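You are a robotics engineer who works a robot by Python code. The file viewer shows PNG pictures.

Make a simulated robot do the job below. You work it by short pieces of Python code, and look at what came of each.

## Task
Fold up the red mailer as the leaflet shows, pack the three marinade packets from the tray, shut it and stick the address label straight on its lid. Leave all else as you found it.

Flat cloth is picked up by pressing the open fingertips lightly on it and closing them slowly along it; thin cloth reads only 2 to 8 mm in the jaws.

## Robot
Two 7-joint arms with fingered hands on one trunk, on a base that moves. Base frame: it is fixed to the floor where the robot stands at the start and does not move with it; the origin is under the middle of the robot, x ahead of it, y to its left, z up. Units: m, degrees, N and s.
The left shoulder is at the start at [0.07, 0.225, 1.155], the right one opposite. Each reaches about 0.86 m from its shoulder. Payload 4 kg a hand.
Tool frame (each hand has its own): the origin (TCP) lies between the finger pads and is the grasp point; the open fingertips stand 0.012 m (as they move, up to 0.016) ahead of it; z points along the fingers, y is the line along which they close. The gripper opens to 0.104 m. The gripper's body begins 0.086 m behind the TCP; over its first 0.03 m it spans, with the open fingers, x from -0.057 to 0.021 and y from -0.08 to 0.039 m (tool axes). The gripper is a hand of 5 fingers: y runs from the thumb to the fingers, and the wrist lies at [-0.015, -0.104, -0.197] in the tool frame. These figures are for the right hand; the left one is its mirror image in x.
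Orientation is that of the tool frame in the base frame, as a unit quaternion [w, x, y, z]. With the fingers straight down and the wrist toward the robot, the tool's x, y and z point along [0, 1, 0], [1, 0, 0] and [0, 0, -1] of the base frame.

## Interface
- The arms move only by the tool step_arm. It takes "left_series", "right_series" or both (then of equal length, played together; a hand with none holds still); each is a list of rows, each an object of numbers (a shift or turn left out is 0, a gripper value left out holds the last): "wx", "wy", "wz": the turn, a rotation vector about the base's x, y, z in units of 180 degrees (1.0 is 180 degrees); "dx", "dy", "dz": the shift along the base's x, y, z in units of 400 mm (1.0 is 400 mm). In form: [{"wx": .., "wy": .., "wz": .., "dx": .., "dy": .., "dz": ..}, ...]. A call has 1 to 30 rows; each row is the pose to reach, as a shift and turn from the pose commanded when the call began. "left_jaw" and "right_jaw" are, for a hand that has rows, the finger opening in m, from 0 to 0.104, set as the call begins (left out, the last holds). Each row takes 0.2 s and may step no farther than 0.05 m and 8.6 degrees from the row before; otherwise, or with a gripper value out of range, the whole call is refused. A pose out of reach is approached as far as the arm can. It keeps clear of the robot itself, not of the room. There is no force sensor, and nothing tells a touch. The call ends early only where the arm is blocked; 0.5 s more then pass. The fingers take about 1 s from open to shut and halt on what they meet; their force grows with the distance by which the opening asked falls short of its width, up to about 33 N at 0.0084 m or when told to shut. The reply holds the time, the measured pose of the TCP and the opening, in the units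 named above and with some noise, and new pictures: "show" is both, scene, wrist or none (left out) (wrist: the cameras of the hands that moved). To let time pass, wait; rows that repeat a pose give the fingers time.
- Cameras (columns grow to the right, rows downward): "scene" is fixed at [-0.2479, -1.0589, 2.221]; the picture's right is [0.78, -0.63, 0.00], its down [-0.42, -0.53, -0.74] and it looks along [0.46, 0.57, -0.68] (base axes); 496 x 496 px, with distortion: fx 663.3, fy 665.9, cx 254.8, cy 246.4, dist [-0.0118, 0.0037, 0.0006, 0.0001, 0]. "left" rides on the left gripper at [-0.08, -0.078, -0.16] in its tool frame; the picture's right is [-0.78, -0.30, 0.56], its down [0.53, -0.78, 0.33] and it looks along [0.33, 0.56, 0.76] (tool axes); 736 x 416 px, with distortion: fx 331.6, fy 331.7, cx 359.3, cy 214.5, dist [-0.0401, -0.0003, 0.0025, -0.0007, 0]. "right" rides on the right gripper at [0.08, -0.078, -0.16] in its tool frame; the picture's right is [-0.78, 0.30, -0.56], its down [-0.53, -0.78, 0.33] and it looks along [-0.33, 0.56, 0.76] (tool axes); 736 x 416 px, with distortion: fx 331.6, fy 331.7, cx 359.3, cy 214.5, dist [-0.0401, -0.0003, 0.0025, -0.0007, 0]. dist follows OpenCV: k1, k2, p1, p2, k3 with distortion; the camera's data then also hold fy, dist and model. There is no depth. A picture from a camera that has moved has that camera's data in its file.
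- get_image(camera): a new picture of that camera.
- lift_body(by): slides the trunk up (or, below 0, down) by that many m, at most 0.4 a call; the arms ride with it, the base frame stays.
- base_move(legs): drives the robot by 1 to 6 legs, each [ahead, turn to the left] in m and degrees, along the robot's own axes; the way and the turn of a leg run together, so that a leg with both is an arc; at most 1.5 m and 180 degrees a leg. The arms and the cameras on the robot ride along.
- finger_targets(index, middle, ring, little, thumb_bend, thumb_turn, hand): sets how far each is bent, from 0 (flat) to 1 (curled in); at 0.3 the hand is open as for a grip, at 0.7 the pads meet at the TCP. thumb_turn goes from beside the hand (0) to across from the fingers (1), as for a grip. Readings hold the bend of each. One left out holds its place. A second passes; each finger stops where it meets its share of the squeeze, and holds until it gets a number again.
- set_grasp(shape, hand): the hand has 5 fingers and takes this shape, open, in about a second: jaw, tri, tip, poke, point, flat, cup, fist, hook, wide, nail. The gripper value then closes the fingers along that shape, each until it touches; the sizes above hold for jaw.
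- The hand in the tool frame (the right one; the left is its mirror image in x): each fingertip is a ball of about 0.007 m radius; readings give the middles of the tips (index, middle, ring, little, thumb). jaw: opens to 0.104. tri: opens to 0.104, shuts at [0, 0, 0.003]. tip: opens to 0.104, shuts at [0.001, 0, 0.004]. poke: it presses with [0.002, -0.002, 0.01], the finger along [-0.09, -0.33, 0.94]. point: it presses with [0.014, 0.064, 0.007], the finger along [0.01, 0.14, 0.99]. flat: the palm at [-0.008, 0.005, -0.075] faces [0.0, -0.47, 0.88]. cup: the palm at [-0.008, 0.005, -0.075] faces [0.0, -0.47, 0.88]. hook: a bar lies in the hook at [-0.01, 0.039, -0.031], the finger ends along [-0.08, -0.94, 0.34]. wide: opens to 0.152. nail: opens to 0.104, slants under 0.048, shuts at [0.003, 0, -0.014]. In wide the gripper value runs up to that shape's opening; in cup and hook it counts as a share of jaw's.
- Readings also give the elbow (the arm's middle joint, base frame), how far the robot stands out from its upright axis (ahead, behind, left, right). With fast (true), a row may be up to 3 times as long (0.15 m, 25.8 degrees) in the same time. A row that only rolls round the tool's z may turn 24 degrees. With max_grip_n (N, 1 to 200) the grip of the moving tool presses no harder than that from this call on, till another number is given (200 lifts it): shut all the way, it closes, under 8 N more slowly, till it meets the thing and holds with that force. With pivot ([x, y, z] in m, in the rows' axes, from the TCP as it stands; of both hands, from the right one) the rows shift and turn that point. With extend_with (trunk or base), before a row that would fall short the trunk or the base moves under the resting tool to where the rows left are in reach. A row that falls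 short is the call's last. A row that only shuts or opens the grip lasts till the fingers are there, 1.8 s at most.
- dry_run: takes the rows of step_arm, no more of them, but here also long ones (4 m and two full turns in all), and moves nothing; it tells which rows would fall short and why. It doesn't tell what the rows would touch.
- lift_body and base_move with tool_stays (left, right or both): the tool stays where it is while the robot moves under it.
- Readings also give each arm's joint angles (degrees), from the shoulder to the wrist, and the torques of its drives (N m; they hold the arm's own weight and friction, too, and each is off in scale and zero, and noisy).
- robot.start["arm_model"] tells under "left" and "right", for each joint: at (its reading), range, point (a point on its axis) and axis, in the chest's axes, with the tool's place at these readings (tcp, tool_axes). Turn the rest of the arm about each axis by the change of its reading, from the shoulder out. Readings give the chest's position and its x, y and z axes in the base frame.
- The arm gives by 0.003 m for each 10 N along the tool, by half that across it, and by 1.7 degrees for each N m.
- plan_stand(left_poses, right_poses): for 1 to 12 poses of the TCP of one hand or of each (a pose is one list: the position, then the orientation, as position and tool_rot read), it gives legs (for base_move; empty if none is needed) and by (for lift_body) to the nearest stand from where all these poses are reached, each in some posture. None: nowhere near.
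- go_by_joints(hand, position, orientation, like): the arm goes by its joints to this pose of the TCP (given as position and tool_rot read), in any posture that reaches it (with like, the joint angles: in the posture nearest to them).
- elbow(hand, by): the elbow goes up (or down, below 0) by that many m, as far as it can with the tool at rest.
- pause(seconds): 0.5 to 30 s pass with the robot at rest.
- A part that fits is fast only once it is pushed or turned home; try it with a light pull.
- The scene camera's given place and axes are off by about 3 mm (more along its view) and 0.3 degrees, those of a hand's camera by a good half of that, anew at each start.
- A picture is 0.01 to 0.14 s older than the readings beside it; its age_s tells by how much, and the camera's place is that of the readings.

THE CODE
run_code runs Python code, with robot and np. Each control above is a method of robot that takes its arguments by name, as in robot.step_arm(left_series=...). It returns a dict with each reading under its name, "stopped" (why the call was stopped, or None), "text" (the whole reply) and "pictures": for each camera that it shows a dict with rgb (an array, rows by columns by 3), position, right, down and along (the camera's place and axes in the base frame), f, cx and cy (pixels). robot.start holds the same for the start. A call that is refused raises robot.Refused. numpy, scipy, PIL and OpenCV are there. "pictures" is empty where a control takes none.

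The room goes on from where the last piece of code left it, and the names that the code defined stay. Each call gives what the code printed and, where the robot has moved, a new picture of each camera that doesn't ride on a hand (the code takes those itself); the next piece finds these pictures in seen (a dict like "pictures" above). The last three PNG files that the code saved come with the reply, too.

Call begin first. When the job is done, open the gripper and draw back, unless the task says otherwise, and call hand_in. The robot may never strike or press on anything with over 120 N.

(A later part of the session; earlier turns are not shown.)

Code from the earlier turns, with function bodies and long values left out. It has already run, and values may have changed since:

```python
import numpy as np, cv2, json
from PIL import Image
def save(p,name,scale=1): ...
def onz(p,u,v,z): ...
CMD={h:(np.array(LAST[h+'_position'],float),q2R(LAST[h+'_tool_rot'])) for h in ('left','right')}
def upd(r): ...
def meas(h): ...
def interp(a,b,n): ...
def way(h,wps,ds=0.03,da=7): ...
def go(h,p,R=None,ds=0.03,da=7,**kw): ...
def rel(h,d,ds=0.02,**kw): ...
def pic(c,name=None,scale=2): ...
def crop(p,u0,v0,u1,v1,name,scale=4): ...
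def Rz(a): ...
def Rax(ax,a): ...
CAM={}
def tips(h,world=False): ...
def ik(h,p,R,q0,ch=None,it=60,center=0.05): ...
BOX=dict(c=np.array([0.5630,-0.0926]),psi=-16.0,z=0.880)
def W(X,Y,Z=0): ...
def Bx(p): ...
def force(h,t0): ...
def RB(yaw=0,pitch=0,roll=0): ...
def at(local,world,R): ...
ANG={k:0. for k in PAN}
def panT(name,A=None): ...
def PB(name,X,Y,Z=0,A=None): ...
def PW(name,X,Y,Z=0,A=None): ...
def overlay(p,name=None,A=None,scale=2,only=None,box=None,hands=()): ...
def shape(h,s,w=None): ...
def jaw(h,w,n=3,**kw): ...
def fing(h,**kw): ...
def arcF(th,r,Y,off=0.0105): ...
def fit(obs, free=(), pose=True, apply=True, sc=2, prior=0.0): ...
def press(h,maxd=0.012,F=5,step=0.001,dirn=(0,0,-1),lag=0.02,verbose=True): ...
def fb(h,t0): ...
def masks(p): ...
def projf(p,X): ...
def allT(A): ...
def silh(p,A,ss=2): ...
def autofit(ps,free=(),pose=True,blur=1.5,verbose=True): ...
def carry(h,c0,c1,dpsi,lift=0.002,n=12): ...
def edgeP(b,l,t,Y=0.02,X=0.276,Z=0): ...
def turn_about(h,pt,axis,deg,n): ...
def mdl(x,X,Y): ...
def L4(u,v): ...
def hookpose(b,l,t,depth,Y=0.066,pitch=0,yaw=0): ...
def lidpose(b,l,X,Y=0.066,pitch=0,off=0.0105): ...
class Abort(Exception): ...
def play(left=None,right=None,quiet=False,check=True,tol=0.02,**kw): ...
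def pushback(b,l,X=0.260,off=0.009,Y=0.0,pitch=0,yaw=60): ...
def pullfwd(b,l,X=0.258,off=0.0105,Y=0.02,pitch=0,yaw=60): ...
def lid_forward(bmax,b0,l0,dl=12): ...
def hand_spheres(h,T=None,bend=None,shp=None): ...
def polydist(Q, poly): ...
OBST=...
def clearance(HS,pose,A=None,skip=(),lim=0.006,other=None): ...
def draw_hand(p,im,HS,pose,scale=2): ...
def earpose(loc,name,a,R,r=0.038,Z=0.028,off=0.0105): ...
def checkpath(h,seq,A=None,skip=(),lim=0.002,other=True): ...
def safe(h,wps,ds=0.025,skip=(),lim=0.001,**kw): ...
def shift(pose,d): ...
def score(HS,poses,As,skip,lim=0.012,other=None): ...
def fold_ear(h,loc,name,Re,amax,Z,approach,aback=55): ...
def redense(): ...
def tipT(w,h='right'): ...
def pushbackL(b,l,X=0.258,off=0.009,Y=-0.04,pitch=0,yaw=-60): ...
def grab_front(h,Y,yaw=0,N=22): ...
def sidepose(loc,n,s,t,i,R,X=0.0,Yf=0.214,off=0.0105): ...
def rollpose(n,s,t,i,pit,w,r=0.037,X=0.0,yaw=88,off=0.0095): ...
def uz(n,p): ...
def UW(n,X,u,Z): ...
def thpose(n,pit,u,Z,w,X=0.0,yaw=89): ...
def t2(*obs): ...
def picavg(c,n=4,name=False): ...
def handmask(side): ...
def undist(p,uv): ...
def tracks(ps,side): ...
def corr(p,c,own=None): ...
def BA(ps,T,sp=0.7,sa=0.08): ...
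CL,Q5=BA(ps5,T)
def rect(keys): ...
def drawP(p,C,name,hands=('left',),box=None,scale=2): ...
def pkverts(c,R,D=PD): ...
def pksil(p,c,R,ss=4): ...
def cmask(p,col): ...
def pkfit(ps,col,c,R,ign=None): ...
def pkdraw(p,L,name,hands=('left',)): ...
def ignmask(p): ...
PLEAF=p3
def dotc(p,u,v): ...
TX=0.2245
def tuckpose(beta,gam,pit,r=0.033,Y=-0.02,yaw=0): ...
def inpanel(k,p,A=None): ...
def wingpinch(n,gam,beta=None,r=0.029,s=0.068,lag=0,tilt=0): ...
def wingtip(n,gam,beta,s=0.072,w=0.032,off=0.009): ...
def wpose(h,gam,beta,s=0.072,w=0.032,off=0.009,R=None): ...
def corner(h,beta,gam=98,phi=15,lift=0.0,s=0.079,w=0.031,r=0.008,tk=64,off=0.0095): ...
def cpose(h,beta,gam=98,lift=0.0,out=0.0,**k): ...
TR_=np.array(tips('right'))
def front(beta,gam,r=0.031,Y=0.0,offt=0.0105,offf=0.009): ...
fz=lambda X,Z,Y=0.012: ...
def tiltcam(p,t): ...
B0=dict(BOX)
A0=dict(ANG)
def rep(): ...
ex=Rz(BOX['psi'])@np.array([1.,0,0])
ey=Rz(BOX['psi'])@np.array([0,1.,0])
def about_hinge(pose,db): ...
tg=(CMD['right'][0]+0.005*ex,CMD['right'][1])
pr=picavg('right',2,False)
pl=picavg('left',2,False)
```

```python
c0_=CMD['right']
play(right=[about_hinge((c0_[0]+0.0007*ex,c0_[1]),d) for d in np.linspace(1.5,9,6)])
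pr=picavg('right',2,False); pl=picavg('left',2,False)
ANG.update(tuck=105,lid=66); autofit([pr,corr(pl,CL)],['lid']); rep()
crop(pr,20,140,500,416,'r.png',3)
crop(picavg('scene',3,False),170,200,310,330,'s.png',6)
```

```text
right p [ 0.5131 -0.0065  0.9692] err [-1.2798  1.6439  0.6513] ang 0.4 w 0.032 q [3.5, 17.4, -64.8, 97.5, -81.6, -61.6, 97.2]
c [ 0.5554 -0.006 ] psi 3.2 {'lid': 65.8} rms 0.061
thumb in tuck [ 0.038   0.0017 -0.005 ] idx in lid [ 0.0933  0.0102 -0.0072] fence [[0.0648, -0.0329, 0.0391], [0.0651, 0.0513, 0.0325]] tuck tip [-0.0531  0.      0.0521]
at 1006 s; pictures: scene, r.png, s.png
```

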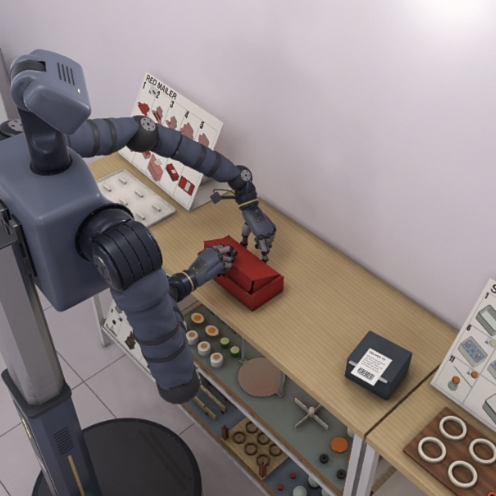

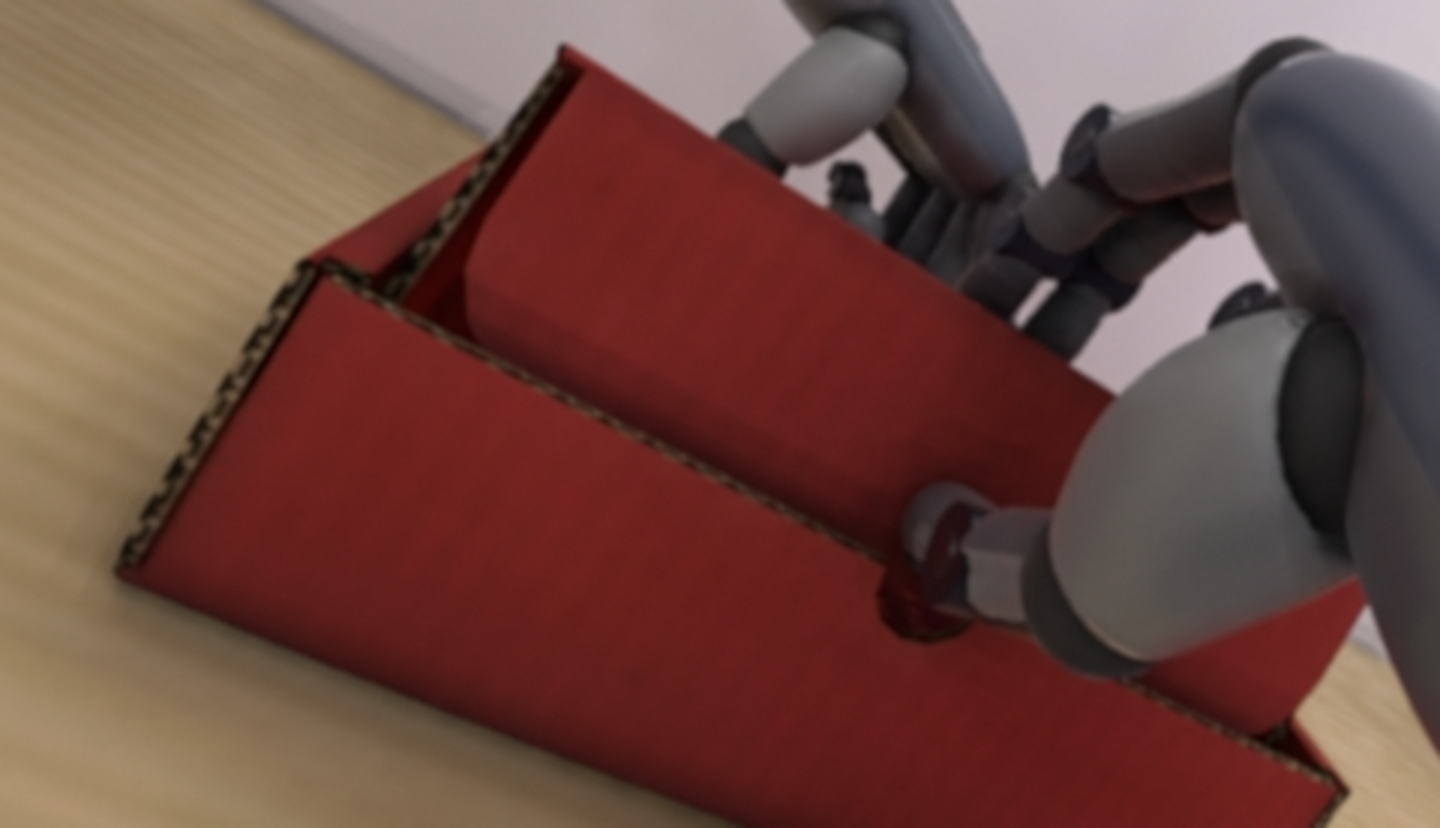

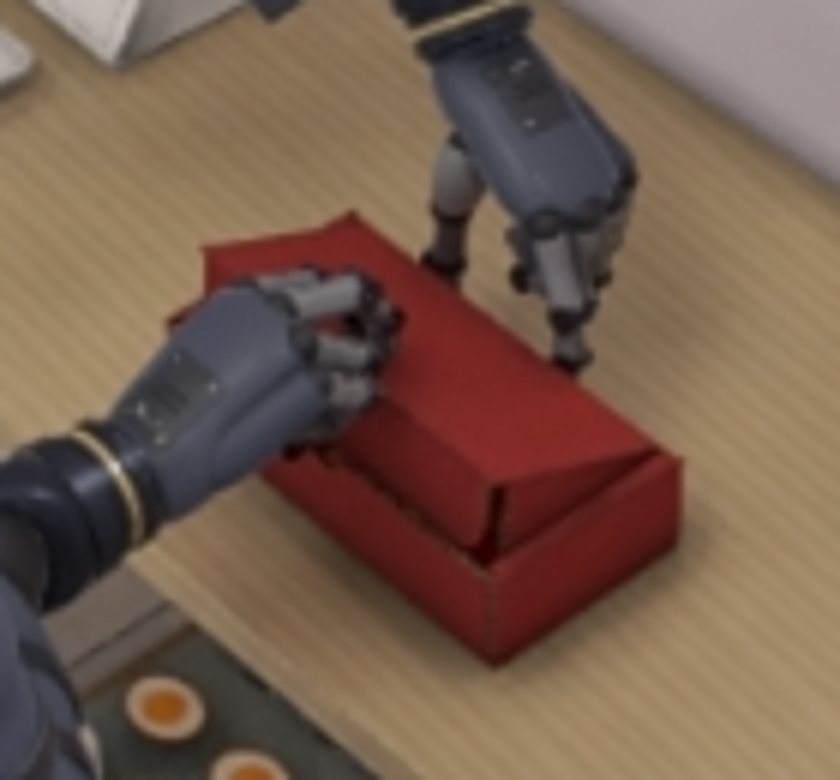

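```python
h='right'; tf=(TR_[0]+TR_[1])/2
c1=about_hinge(CMD[h],2); Fp=c1[0]+c1[1]@tf
print(np.round(Bx(Fp),4))
seq=[c1]+interp(c1,at(tf,Fp,RB(0,22)),5)
# rotate about the finger tips
seq=[c1]+[at(tf,Fp,R) for _,R in seq[1:]]
play(right=seq)
def fpos(db):
    o=W(0.057,0,0.0575); return at(tf,o+Rax(ey,-db)@(Fp-o),RB(0,22))
play(right=[fpos(d) for d in np.linspace(2,14,7)])
pr=picavg('right',2,False); pl=picavg('left',2,False)
ANG.update(tuck=95,lid=81); autofit([pr,corr(pl,CL)],['lid']); rep(); print(np.round(Bx(meas(h)[0]+meas(h)[1]@tf),4))
crop(pr,20,140,500,416,'r.png',3)
crop(picavg('scene',3,False),170,200,310,330,'s.png',6)
```

```text
[-0.0252  0.0001  0.0986]
right p [ 0.5075 -0.0071  0.9766] err [-0.0568  1.4963  0.1711] ang 0.5 w 0.0333 q [6.2, 14.4, -55.5, 113.0, -35.3, -70.7, 58.7]
right p [ 0.5008 -0.0075  0.9573] err [0.7287 1.5813 1.9676] ang 0.4 w 0.033 q [4.5, 14.8, -56.0, 110.8, -38.0, -68.0, 61.5]
c [ 0.5516 -0.0061] psi 3.9 {'lid': 78.9} rms 0.052
thumb in tuck [ 0.0179  0.0022 -0.0188] idx in lid [ 0.0877  0.0103 -0.0056] fence [[0.0669, -0.0349, 0.0397], [0.0686, 0.0553, 0.0322]] tuck tip [-0.0579  0.      0.0276]
[-0.028   0.0017  0.0795]
at 1010 s; pictures: scene, r.png, s.png
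```

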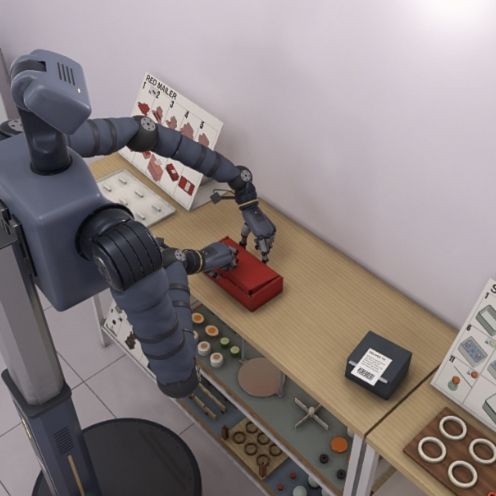

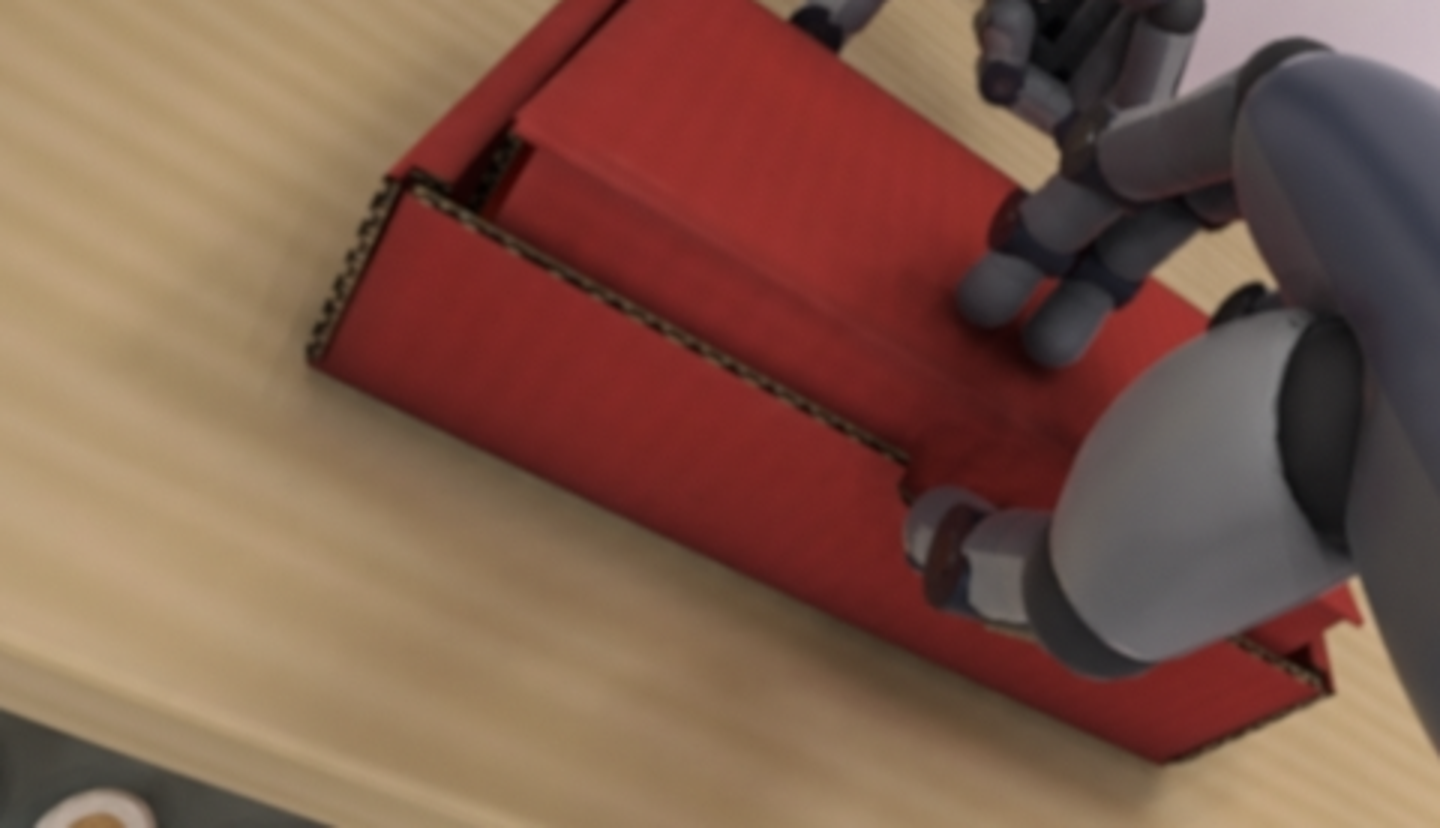

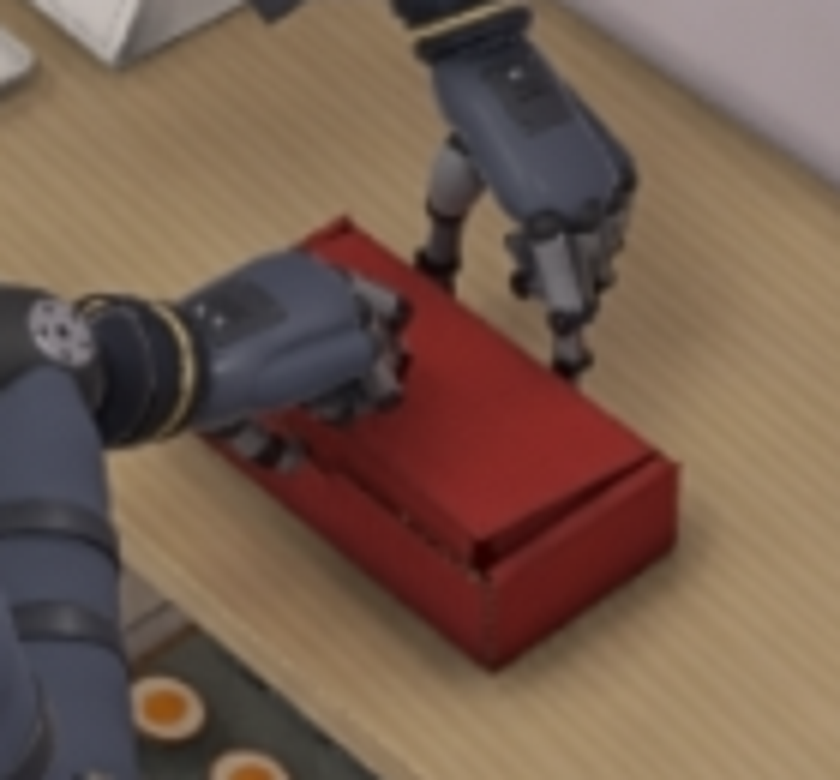

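```python
h='right'
f0=force(h) if 'force' in globals() else None
cur=Bx(CMD[h][0]+CMD[h][1]@tf)
seq=[at(tf,W(cur[0]-0.002*f,cur[1],cur[2]+(0.0635-cur[2])*f),RB(0,22-6*f)) for f in np.linspace(0.125,1,8)]
play(right=seq)
print(f0,force(h),np.round(Bx(meas(h)[0]+meas(h)[1]@tf),4))
pr=picavg('right',2,False); pl=picavg('left',2,False)
crop(pr,20,100,560,416,'r.png',3); save(pl,'l.png',2)
crop(picavg('scene',3,False),170,200,310,330,'s.png',6)
```

```text
Traceback (most recent call last):
  File "code199", line 2, in <module>
    f0=force(h) if 'force' in globals() else None
       ~~~~~^^^
TypeError: force() missing 1 required positional argument: 't0'
at 1010 s; pictures: none, as the robot has not moved
```

```python
h='right'
cur=Bx(CMD[h][0]+CMD[h][1]@tf)
seq=[at(tf,W(cur[0]-0.002*f,cur[1],cur[2]+(0.0635-cur[2])*f),RB(0,22-6*f)) for f in np.linspace(0.125,1,8)]
play(right=seq)
print(np.round(Bx(meas(h)[0]+meas(h)[1]@tf),4))
pr=picavg('right',2,False); pl=picavg('left',2,False)
crop(pr,20,100,560,416,'r.png',3); save(pl,'l.png',2)
crop(picavg('scene',3,False),170,200,310,330,'s.png',6)
```

```text
right p [ 0.4981 -0.0077  0.9443] err [0.367  1.8402 0.561 ] ang 0.5 w 0.0331 q [6.4, 14.5, -55.4, 109.8, -30.1, -70.6, 58.1]
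[-0.0303  0.002   0.064 ]
at 1012 s; pictures: scene, r.png, l.png, s.png
```

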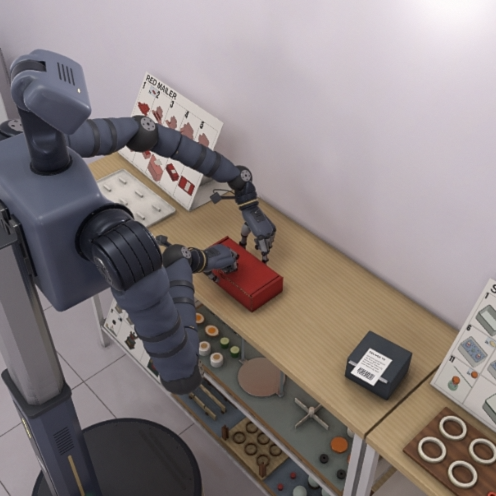

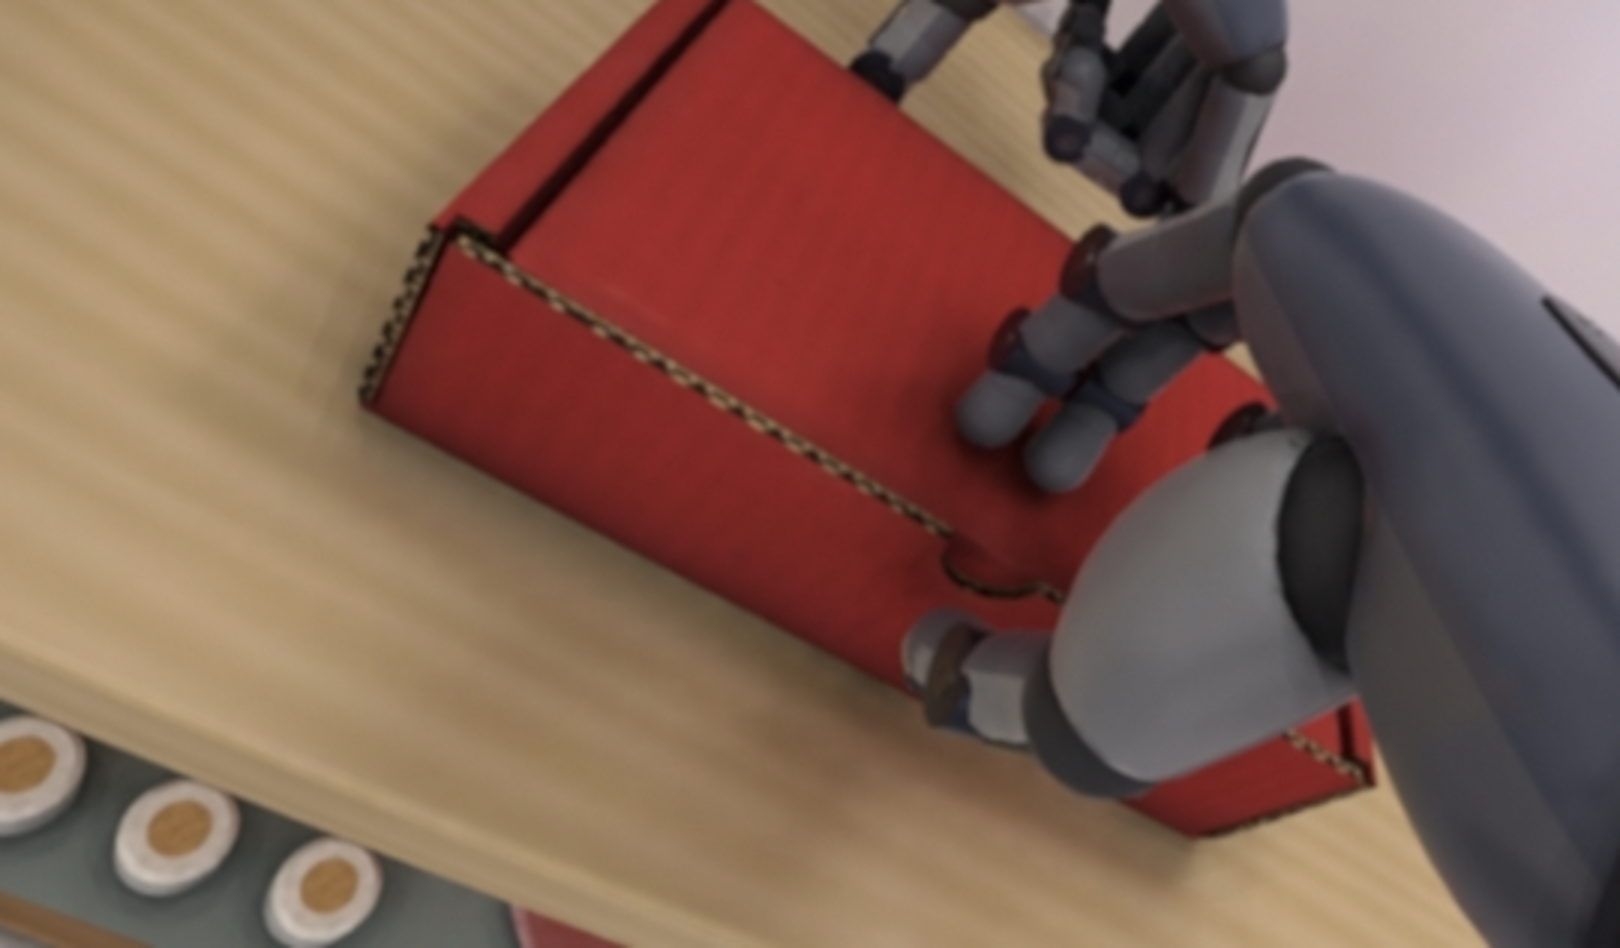

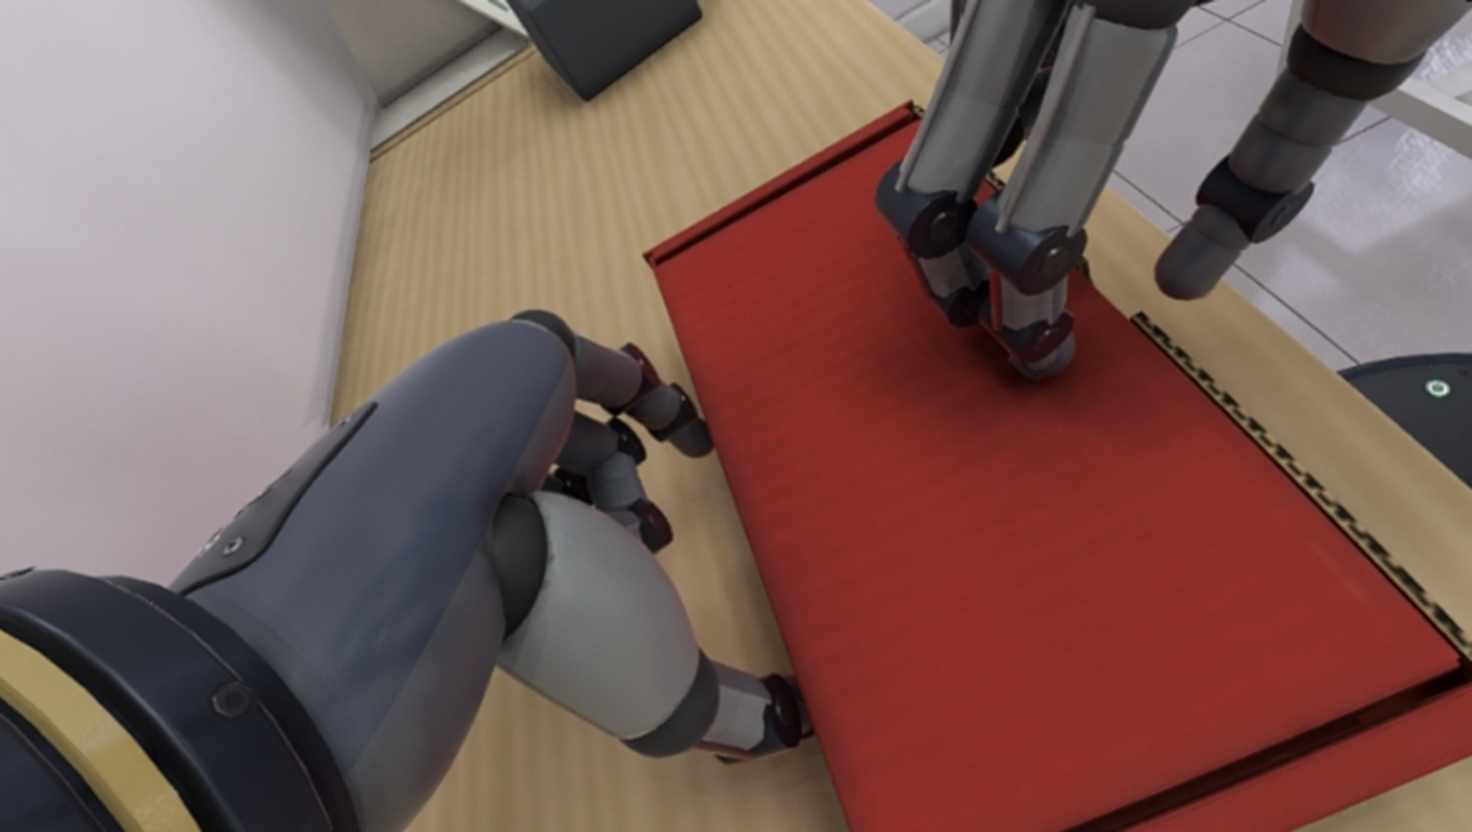

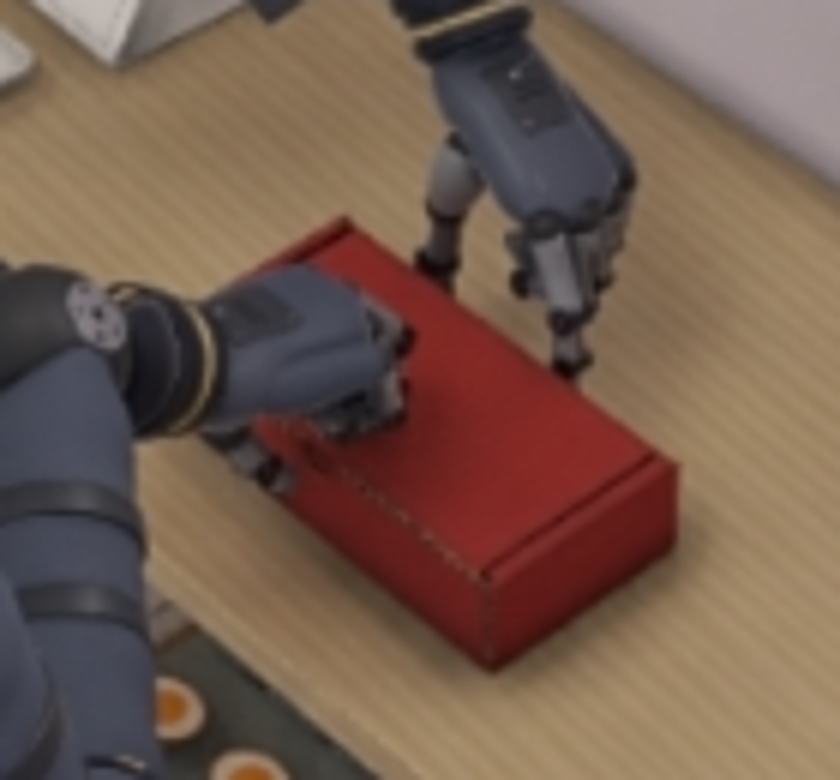

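```python
h='right'
rel(h,[0,0,-0.002],ds=0.001); upd(robot.pause(seconds=1.0))
pl0=picavg('left',2,False)
rel(h,[0,0,0.012],ds=0.002); rel(h,[-0.01,-0.02,0.05],ds=0.02)
pl1=picavg('left',2,False); upd(robot.pause(seconds=5)); pl2=picavg('left',2,False)
im=np.concatenate([np.array(p['rgb'])[120:416,480:736] for p in (pl0,pl1,pl2)],1).astype(np.uint8)
Image.fromarray(cv2.resize(im,None,fx=2,fy=2,interpolation=cv2.INTER_CUBIC)).save('l.png')
pr=pic('right','r.png')
```

```text
right p [ 0.4972 -0.0076  0.9437] err [-0.533   1.9402  1.961 ] ang 0.7 w 0.0322 q [6.3, 14.7, -55.4, 109.8, -30.3, -70.4, 58.3]
right p [ 0.4976 -0.0096  0.953 ] err [-0.133  -0.0598 -0.739 ] ang 0.5 w 0.0321 q [6.6, 14.6, -55.0, 111.4, -29.4, -71.9, 56.9]
right p [ 0.4891 -0.0279  1.003 ] err [ 1.367   1.6402 -0.739 ] ang 0.3 w 0.0321 q [6.5, 16.6, -52.8, 121.8, -26.0, -78.8, 51.4]
at 1021 s; pictures: scene, l.png, r.png
```

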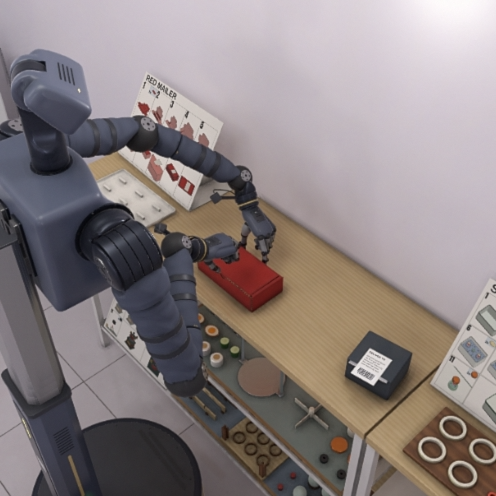

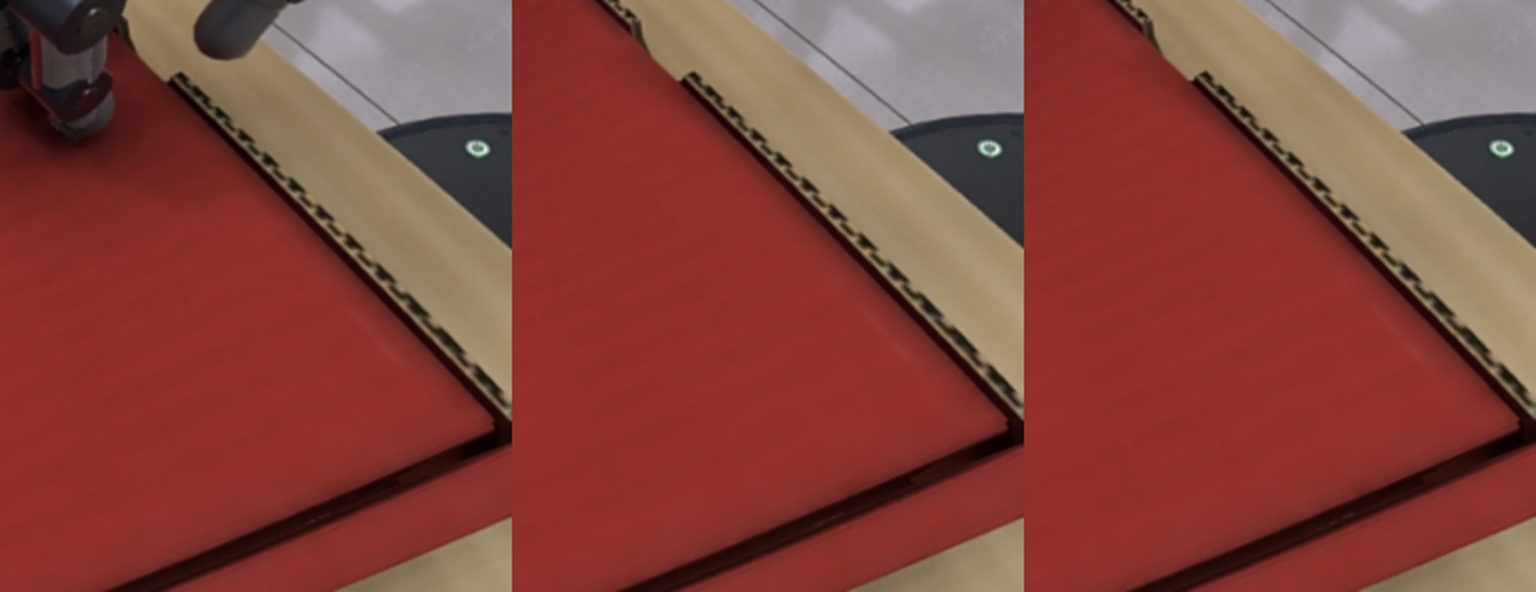

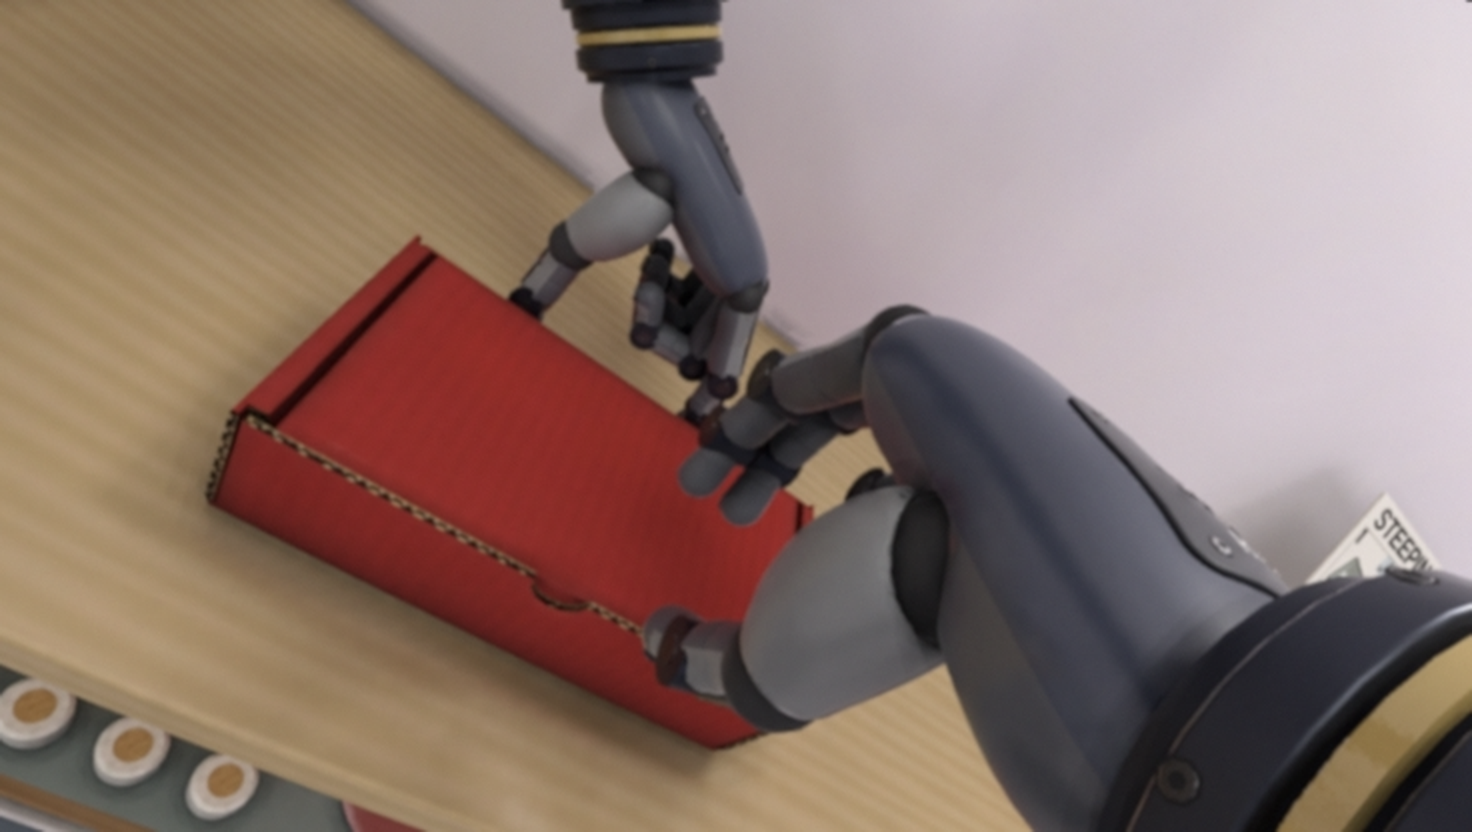

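```python
ANG.update(lid=91,tuck=90,wingL=90,wingR=90); BOX['c']=np.array([0.5516,-0.0063]); BOX['psi']=3.6
safe('right',[(W(-0.04,-0.16,0.16),RB(20,25))])
h='left'
wps=[fz(0.085,0.04),fz(0.085,0.11,0.05),(W(0.03,0.12,0.15),RB(-80,8,-3)),(W(-0.02,0.17,0.16),RB(-50,20))]
print({k:v for k,v in checkpath(h,way(h,wps,0.006,3),lim=0.03).items() if k[1] in('leaflet','otherhand')})
safe(h,wps,skip=[('*','B')])
save(PLEAF,'leaf.png',2)
pl=pic('left','l.png')
```

```text
right p [ 0.5222 -0.1678  1.0421] err [ 0.4746  0.6959 -0.4   ] ang 0.4 w 0.0321 q [5.4, 55.6, -38.9, 128.8, 2.2, -40.2, 49.3]
{}
left p [0.521  0.1617 1.0442] err [ 0.0349 -0.4087  1.7   ] ang 0.4 w 0.0738 q [91.1, 62.2, -132.0, 120.8, -23.9, -16.5, 101.2]
at 1026 s; pictures: scene, leaf.png, l.png
```

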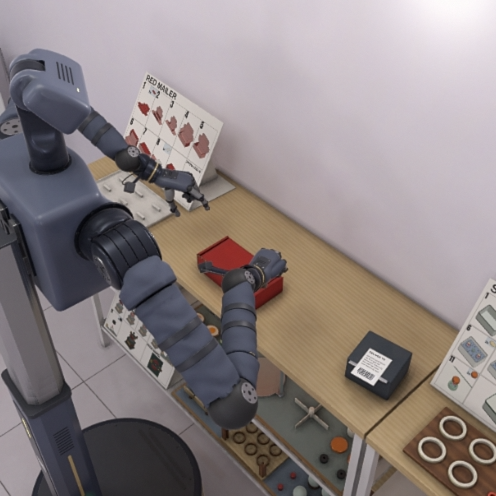

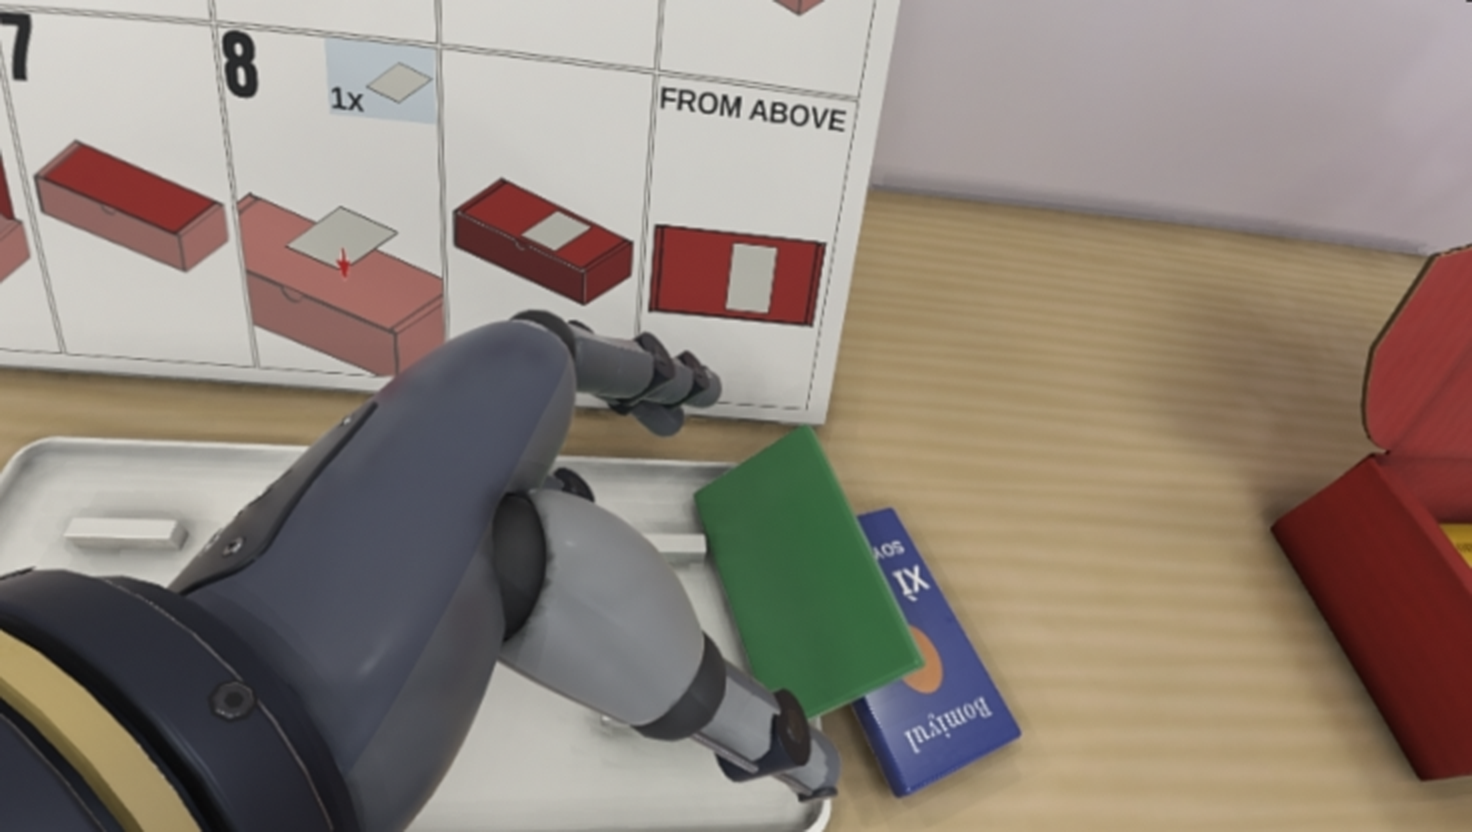

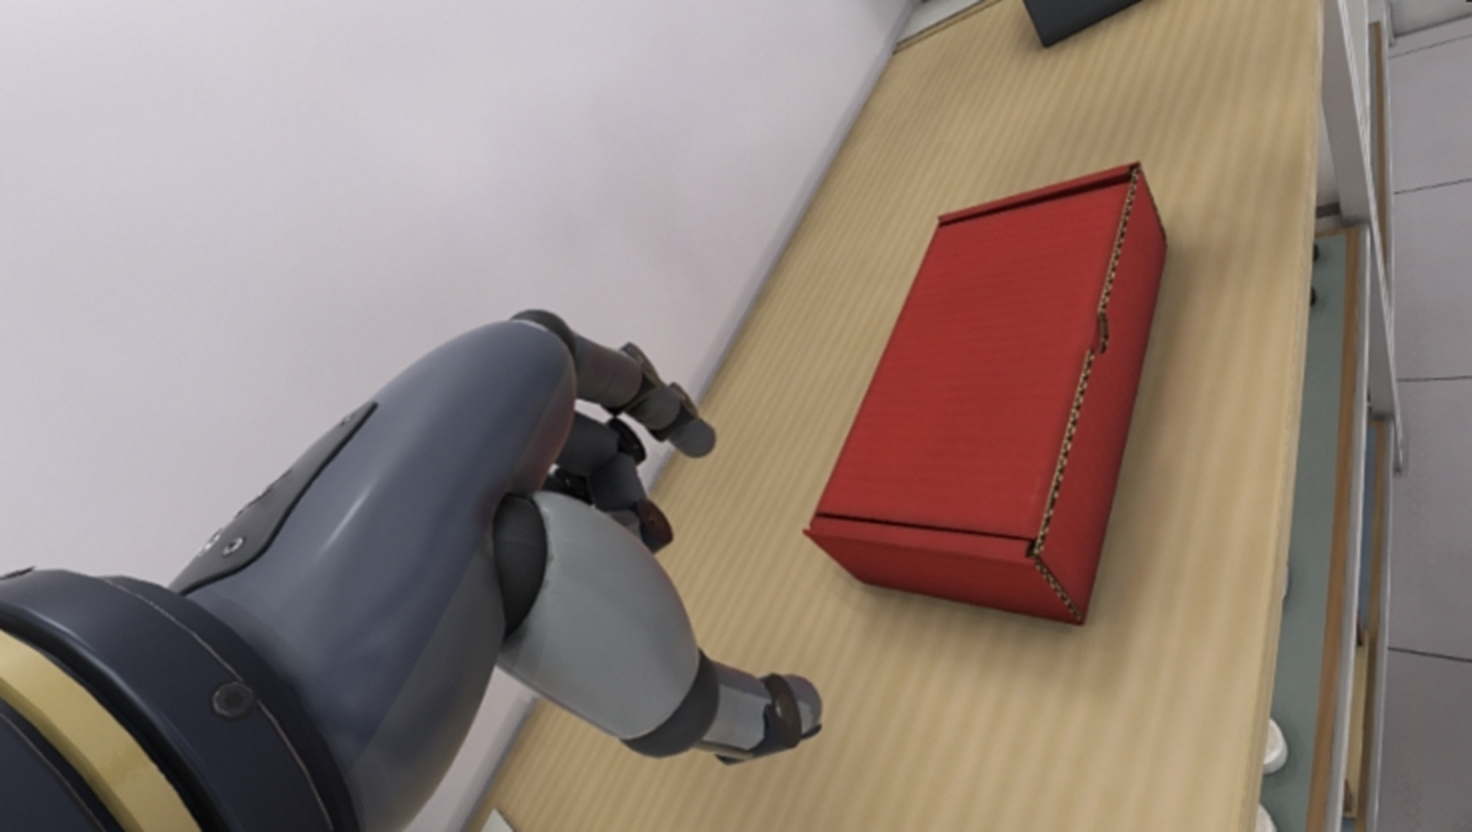

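```python
crop(PLEAF,315,100,425,175,'a.png',12)
print(CL)
```

```text
[ 1.0815  1.4809 -2.0316 -0.1218  0.1779 -0.0197]
at 1026 s; pictures: a.png
```

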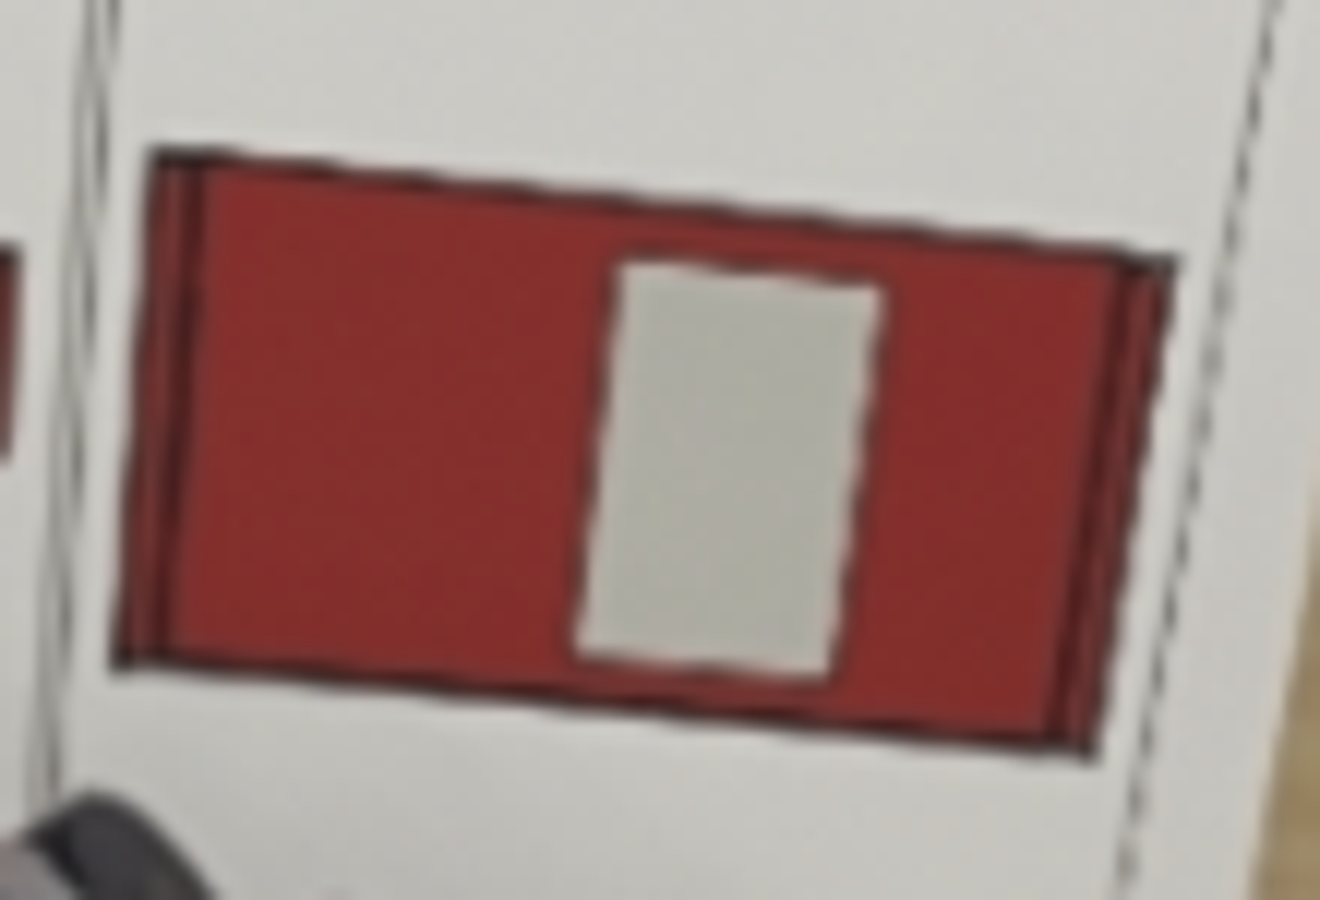

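```python
def c12(pts): return undist(PLEAF,[((u+0.5)/12-0.5+315,(v+0.5)/12-0.5+100) for u,v in pts])
H=cv2.getPerspectiveTransform(c12([(152,152),(1175,260),(1093,755),(115,665)]).astype(np.float32),np.float32([(0.058,0.1145),(0.058,-0.1145),(-0.058,-0.1145),(-0.058,0.1145)]))
LQ=cv2.perspectiveTransform(c12([(613,255),(888,283),(833,686),(572,660)]).reshape(-1,1,2),H).reshape(-1,2); print(np.round(LQ,4),LQ.mean(0))
print(OBST['printer'])
tgt=np.array([0.57,-0.49,0.963])
h='right'
cands={'a':((0.50,-0.33,1.13),0),'b':((0.38,-0.47,1.12),0),'c':((0.50,-0.47,1.20),0),'d':((0.42,-0.60,1.08),0),'e':((0.40,-0.40,1.02),0)}
VP={}
for k,(pos,_) in cands.items():
    best=[]
    for R in [RB(y,p,r) for y in (-60,-40,-20,0,20,40) for p in (0,20,40,60,80) for r in (-20,0,20)]:
        p=np.array(pos)-R@CAM[h][0]; C=R@CAM[h][1]; v=(tgt-pos)@C
        if v[2]<=0: continue
        u,vv=359+331*v[0]/v[2],214+331*v[1]/v[2]
        if not(110<u<270 and 110<vv<310): continue
        if clearance(hand_spheres(h),(p,R),lim=0.025): continue
        q=ik(h,p,R,[0,30,-20,100,20,-40,20])
        if q[1]<0.002 and q[2]<1: best.append((q[4],p,R,q[0],(int(u),int(vv))))
    best.sort(key=lambda b:-b[0])
    if best: VP[k]=(best[0][1],best[0][2]); print(k,len(best),int(best[0][0]),np.round(best[0][1],3),np.round(best[0][3]),best[0][4])
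    else: print(k,'none')
```

```text
[[ 0.0459  0.0115]
 [ 0.0461 -0.0506]
 [-0.0474 -0.051 ]
 [-0.047   0.0102]] [-0.0006 -0.02  ]
(array([ 0.612, -0.482,  0.922]), array([[ 0.9781, -0.2079,  0.    ],
       [ 0.2079,  0.9781,  0.    ],
       [ 0.    ,  0.    ,  1.    ]]), array([0.068, 0.068, 0.045]))
a 3 28 [ 0.504 -0.481  1.006] [ -8.  14.  14. 115. -26. -71.  49.] (265, 223)
b 5 36 [ 0.508 -0.59   1.034] [-30.  36.  29.  97.  25.  -5.  35.] (124, 306)
c 8 62 [ 0.623 -0.558  1.077] [ 23.  69. -21.  81.  70. -48. -31.] (119, 240)
d 4 32 [ 0.61  -0.598  1.036] [ 35.  65. -61.  35.  10.  63.  47.] (110, 195)
e 6 39 [ 0.496 -0.564  0.976] [-21.  17.  27.  99. -25. -13.  34.] (217, 143)
at 1026 s; pictures: none, as the robot has not moved
```

```python
ps=pic('scene',False)
for n,(u,v,z) in dict(board1=(808,900,0.89),board2=(890,815,0.89),leaf=(862,770,0.88),leaftop=(985,560,1.15),gap1=(733,868,0.88),gap2=(880,735,0.88)).items(): print(n,np.round(onz(ps,u/2,v/2,z),3))
OBST['nb']=(np.array([0.62,-0.85,0.93]),np.eye(3),np.array([0.16,0.17,0.05])); OBST['nbleaf']=(np.array([0.78,-0.85,1.02]),np.eye(3),np.array([0.10,0.22,0.16]))
h='right'; VR=[]
for k in ('a','c','b','e'):
    p,R=VP[k]; w=checkpath(h,way(h,[(p,R)],0.006,3),lim=0.02); print(k,w)
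    if w: break
    go(h,p,R); VR.append(picavg(h,3,False))
for i,p in enumerate(VR[:3]): save(p,f'v{i}.png',2)
```

```text
board1 [ 0.502 -0.658  0.89 ]
board2 [ 0.66  -0.644  0.89 ]
leaf [ 0.691 -0.578  0.88 ]
leaftop [ 0.834 -0.575  1.15 ]
gap1 [ 0.471 -0.574  0.88 ]
gap2 [ 0.75  -0.558  0.88 ]
a {}
right p [ 0.5051 -0.4776  1.0052] err [ 0.8889  3.3013 -1.1268] ang 0.2 w 0.0321 q [-9.5, 47.1, -9.0, 115.7, -13.0, -84.0, 83.1]
c {}
right p [ 0.6251 -0.5556  1.0774] err [1.6189 2.207  0.3892] ang 0.2 w 0.0321 q [26.4, 71.5, -28.5, 82.2, 71.4, -45.6, -28.1]
b {}
right p [ 0.5088 -0.5861  1.0342] err [0.899  3.6065 0.1982] ang 0.6 w 0.0321 q [-30.6, 36.6, 28.7, 97.8, 12.8, -6.1, 47.5]
e {}
right p [ 0.4964 -0.5617  0.9757] err [-0.0841  2.1047 -0.2222] ang 0.3 w 0.0321 q [-20.0, 14.5, 29.0, 100.2, -17.9, -12.7, 25.3]
at 1036 s; pictures: scene, v0.png, v1.png, v2.png
```

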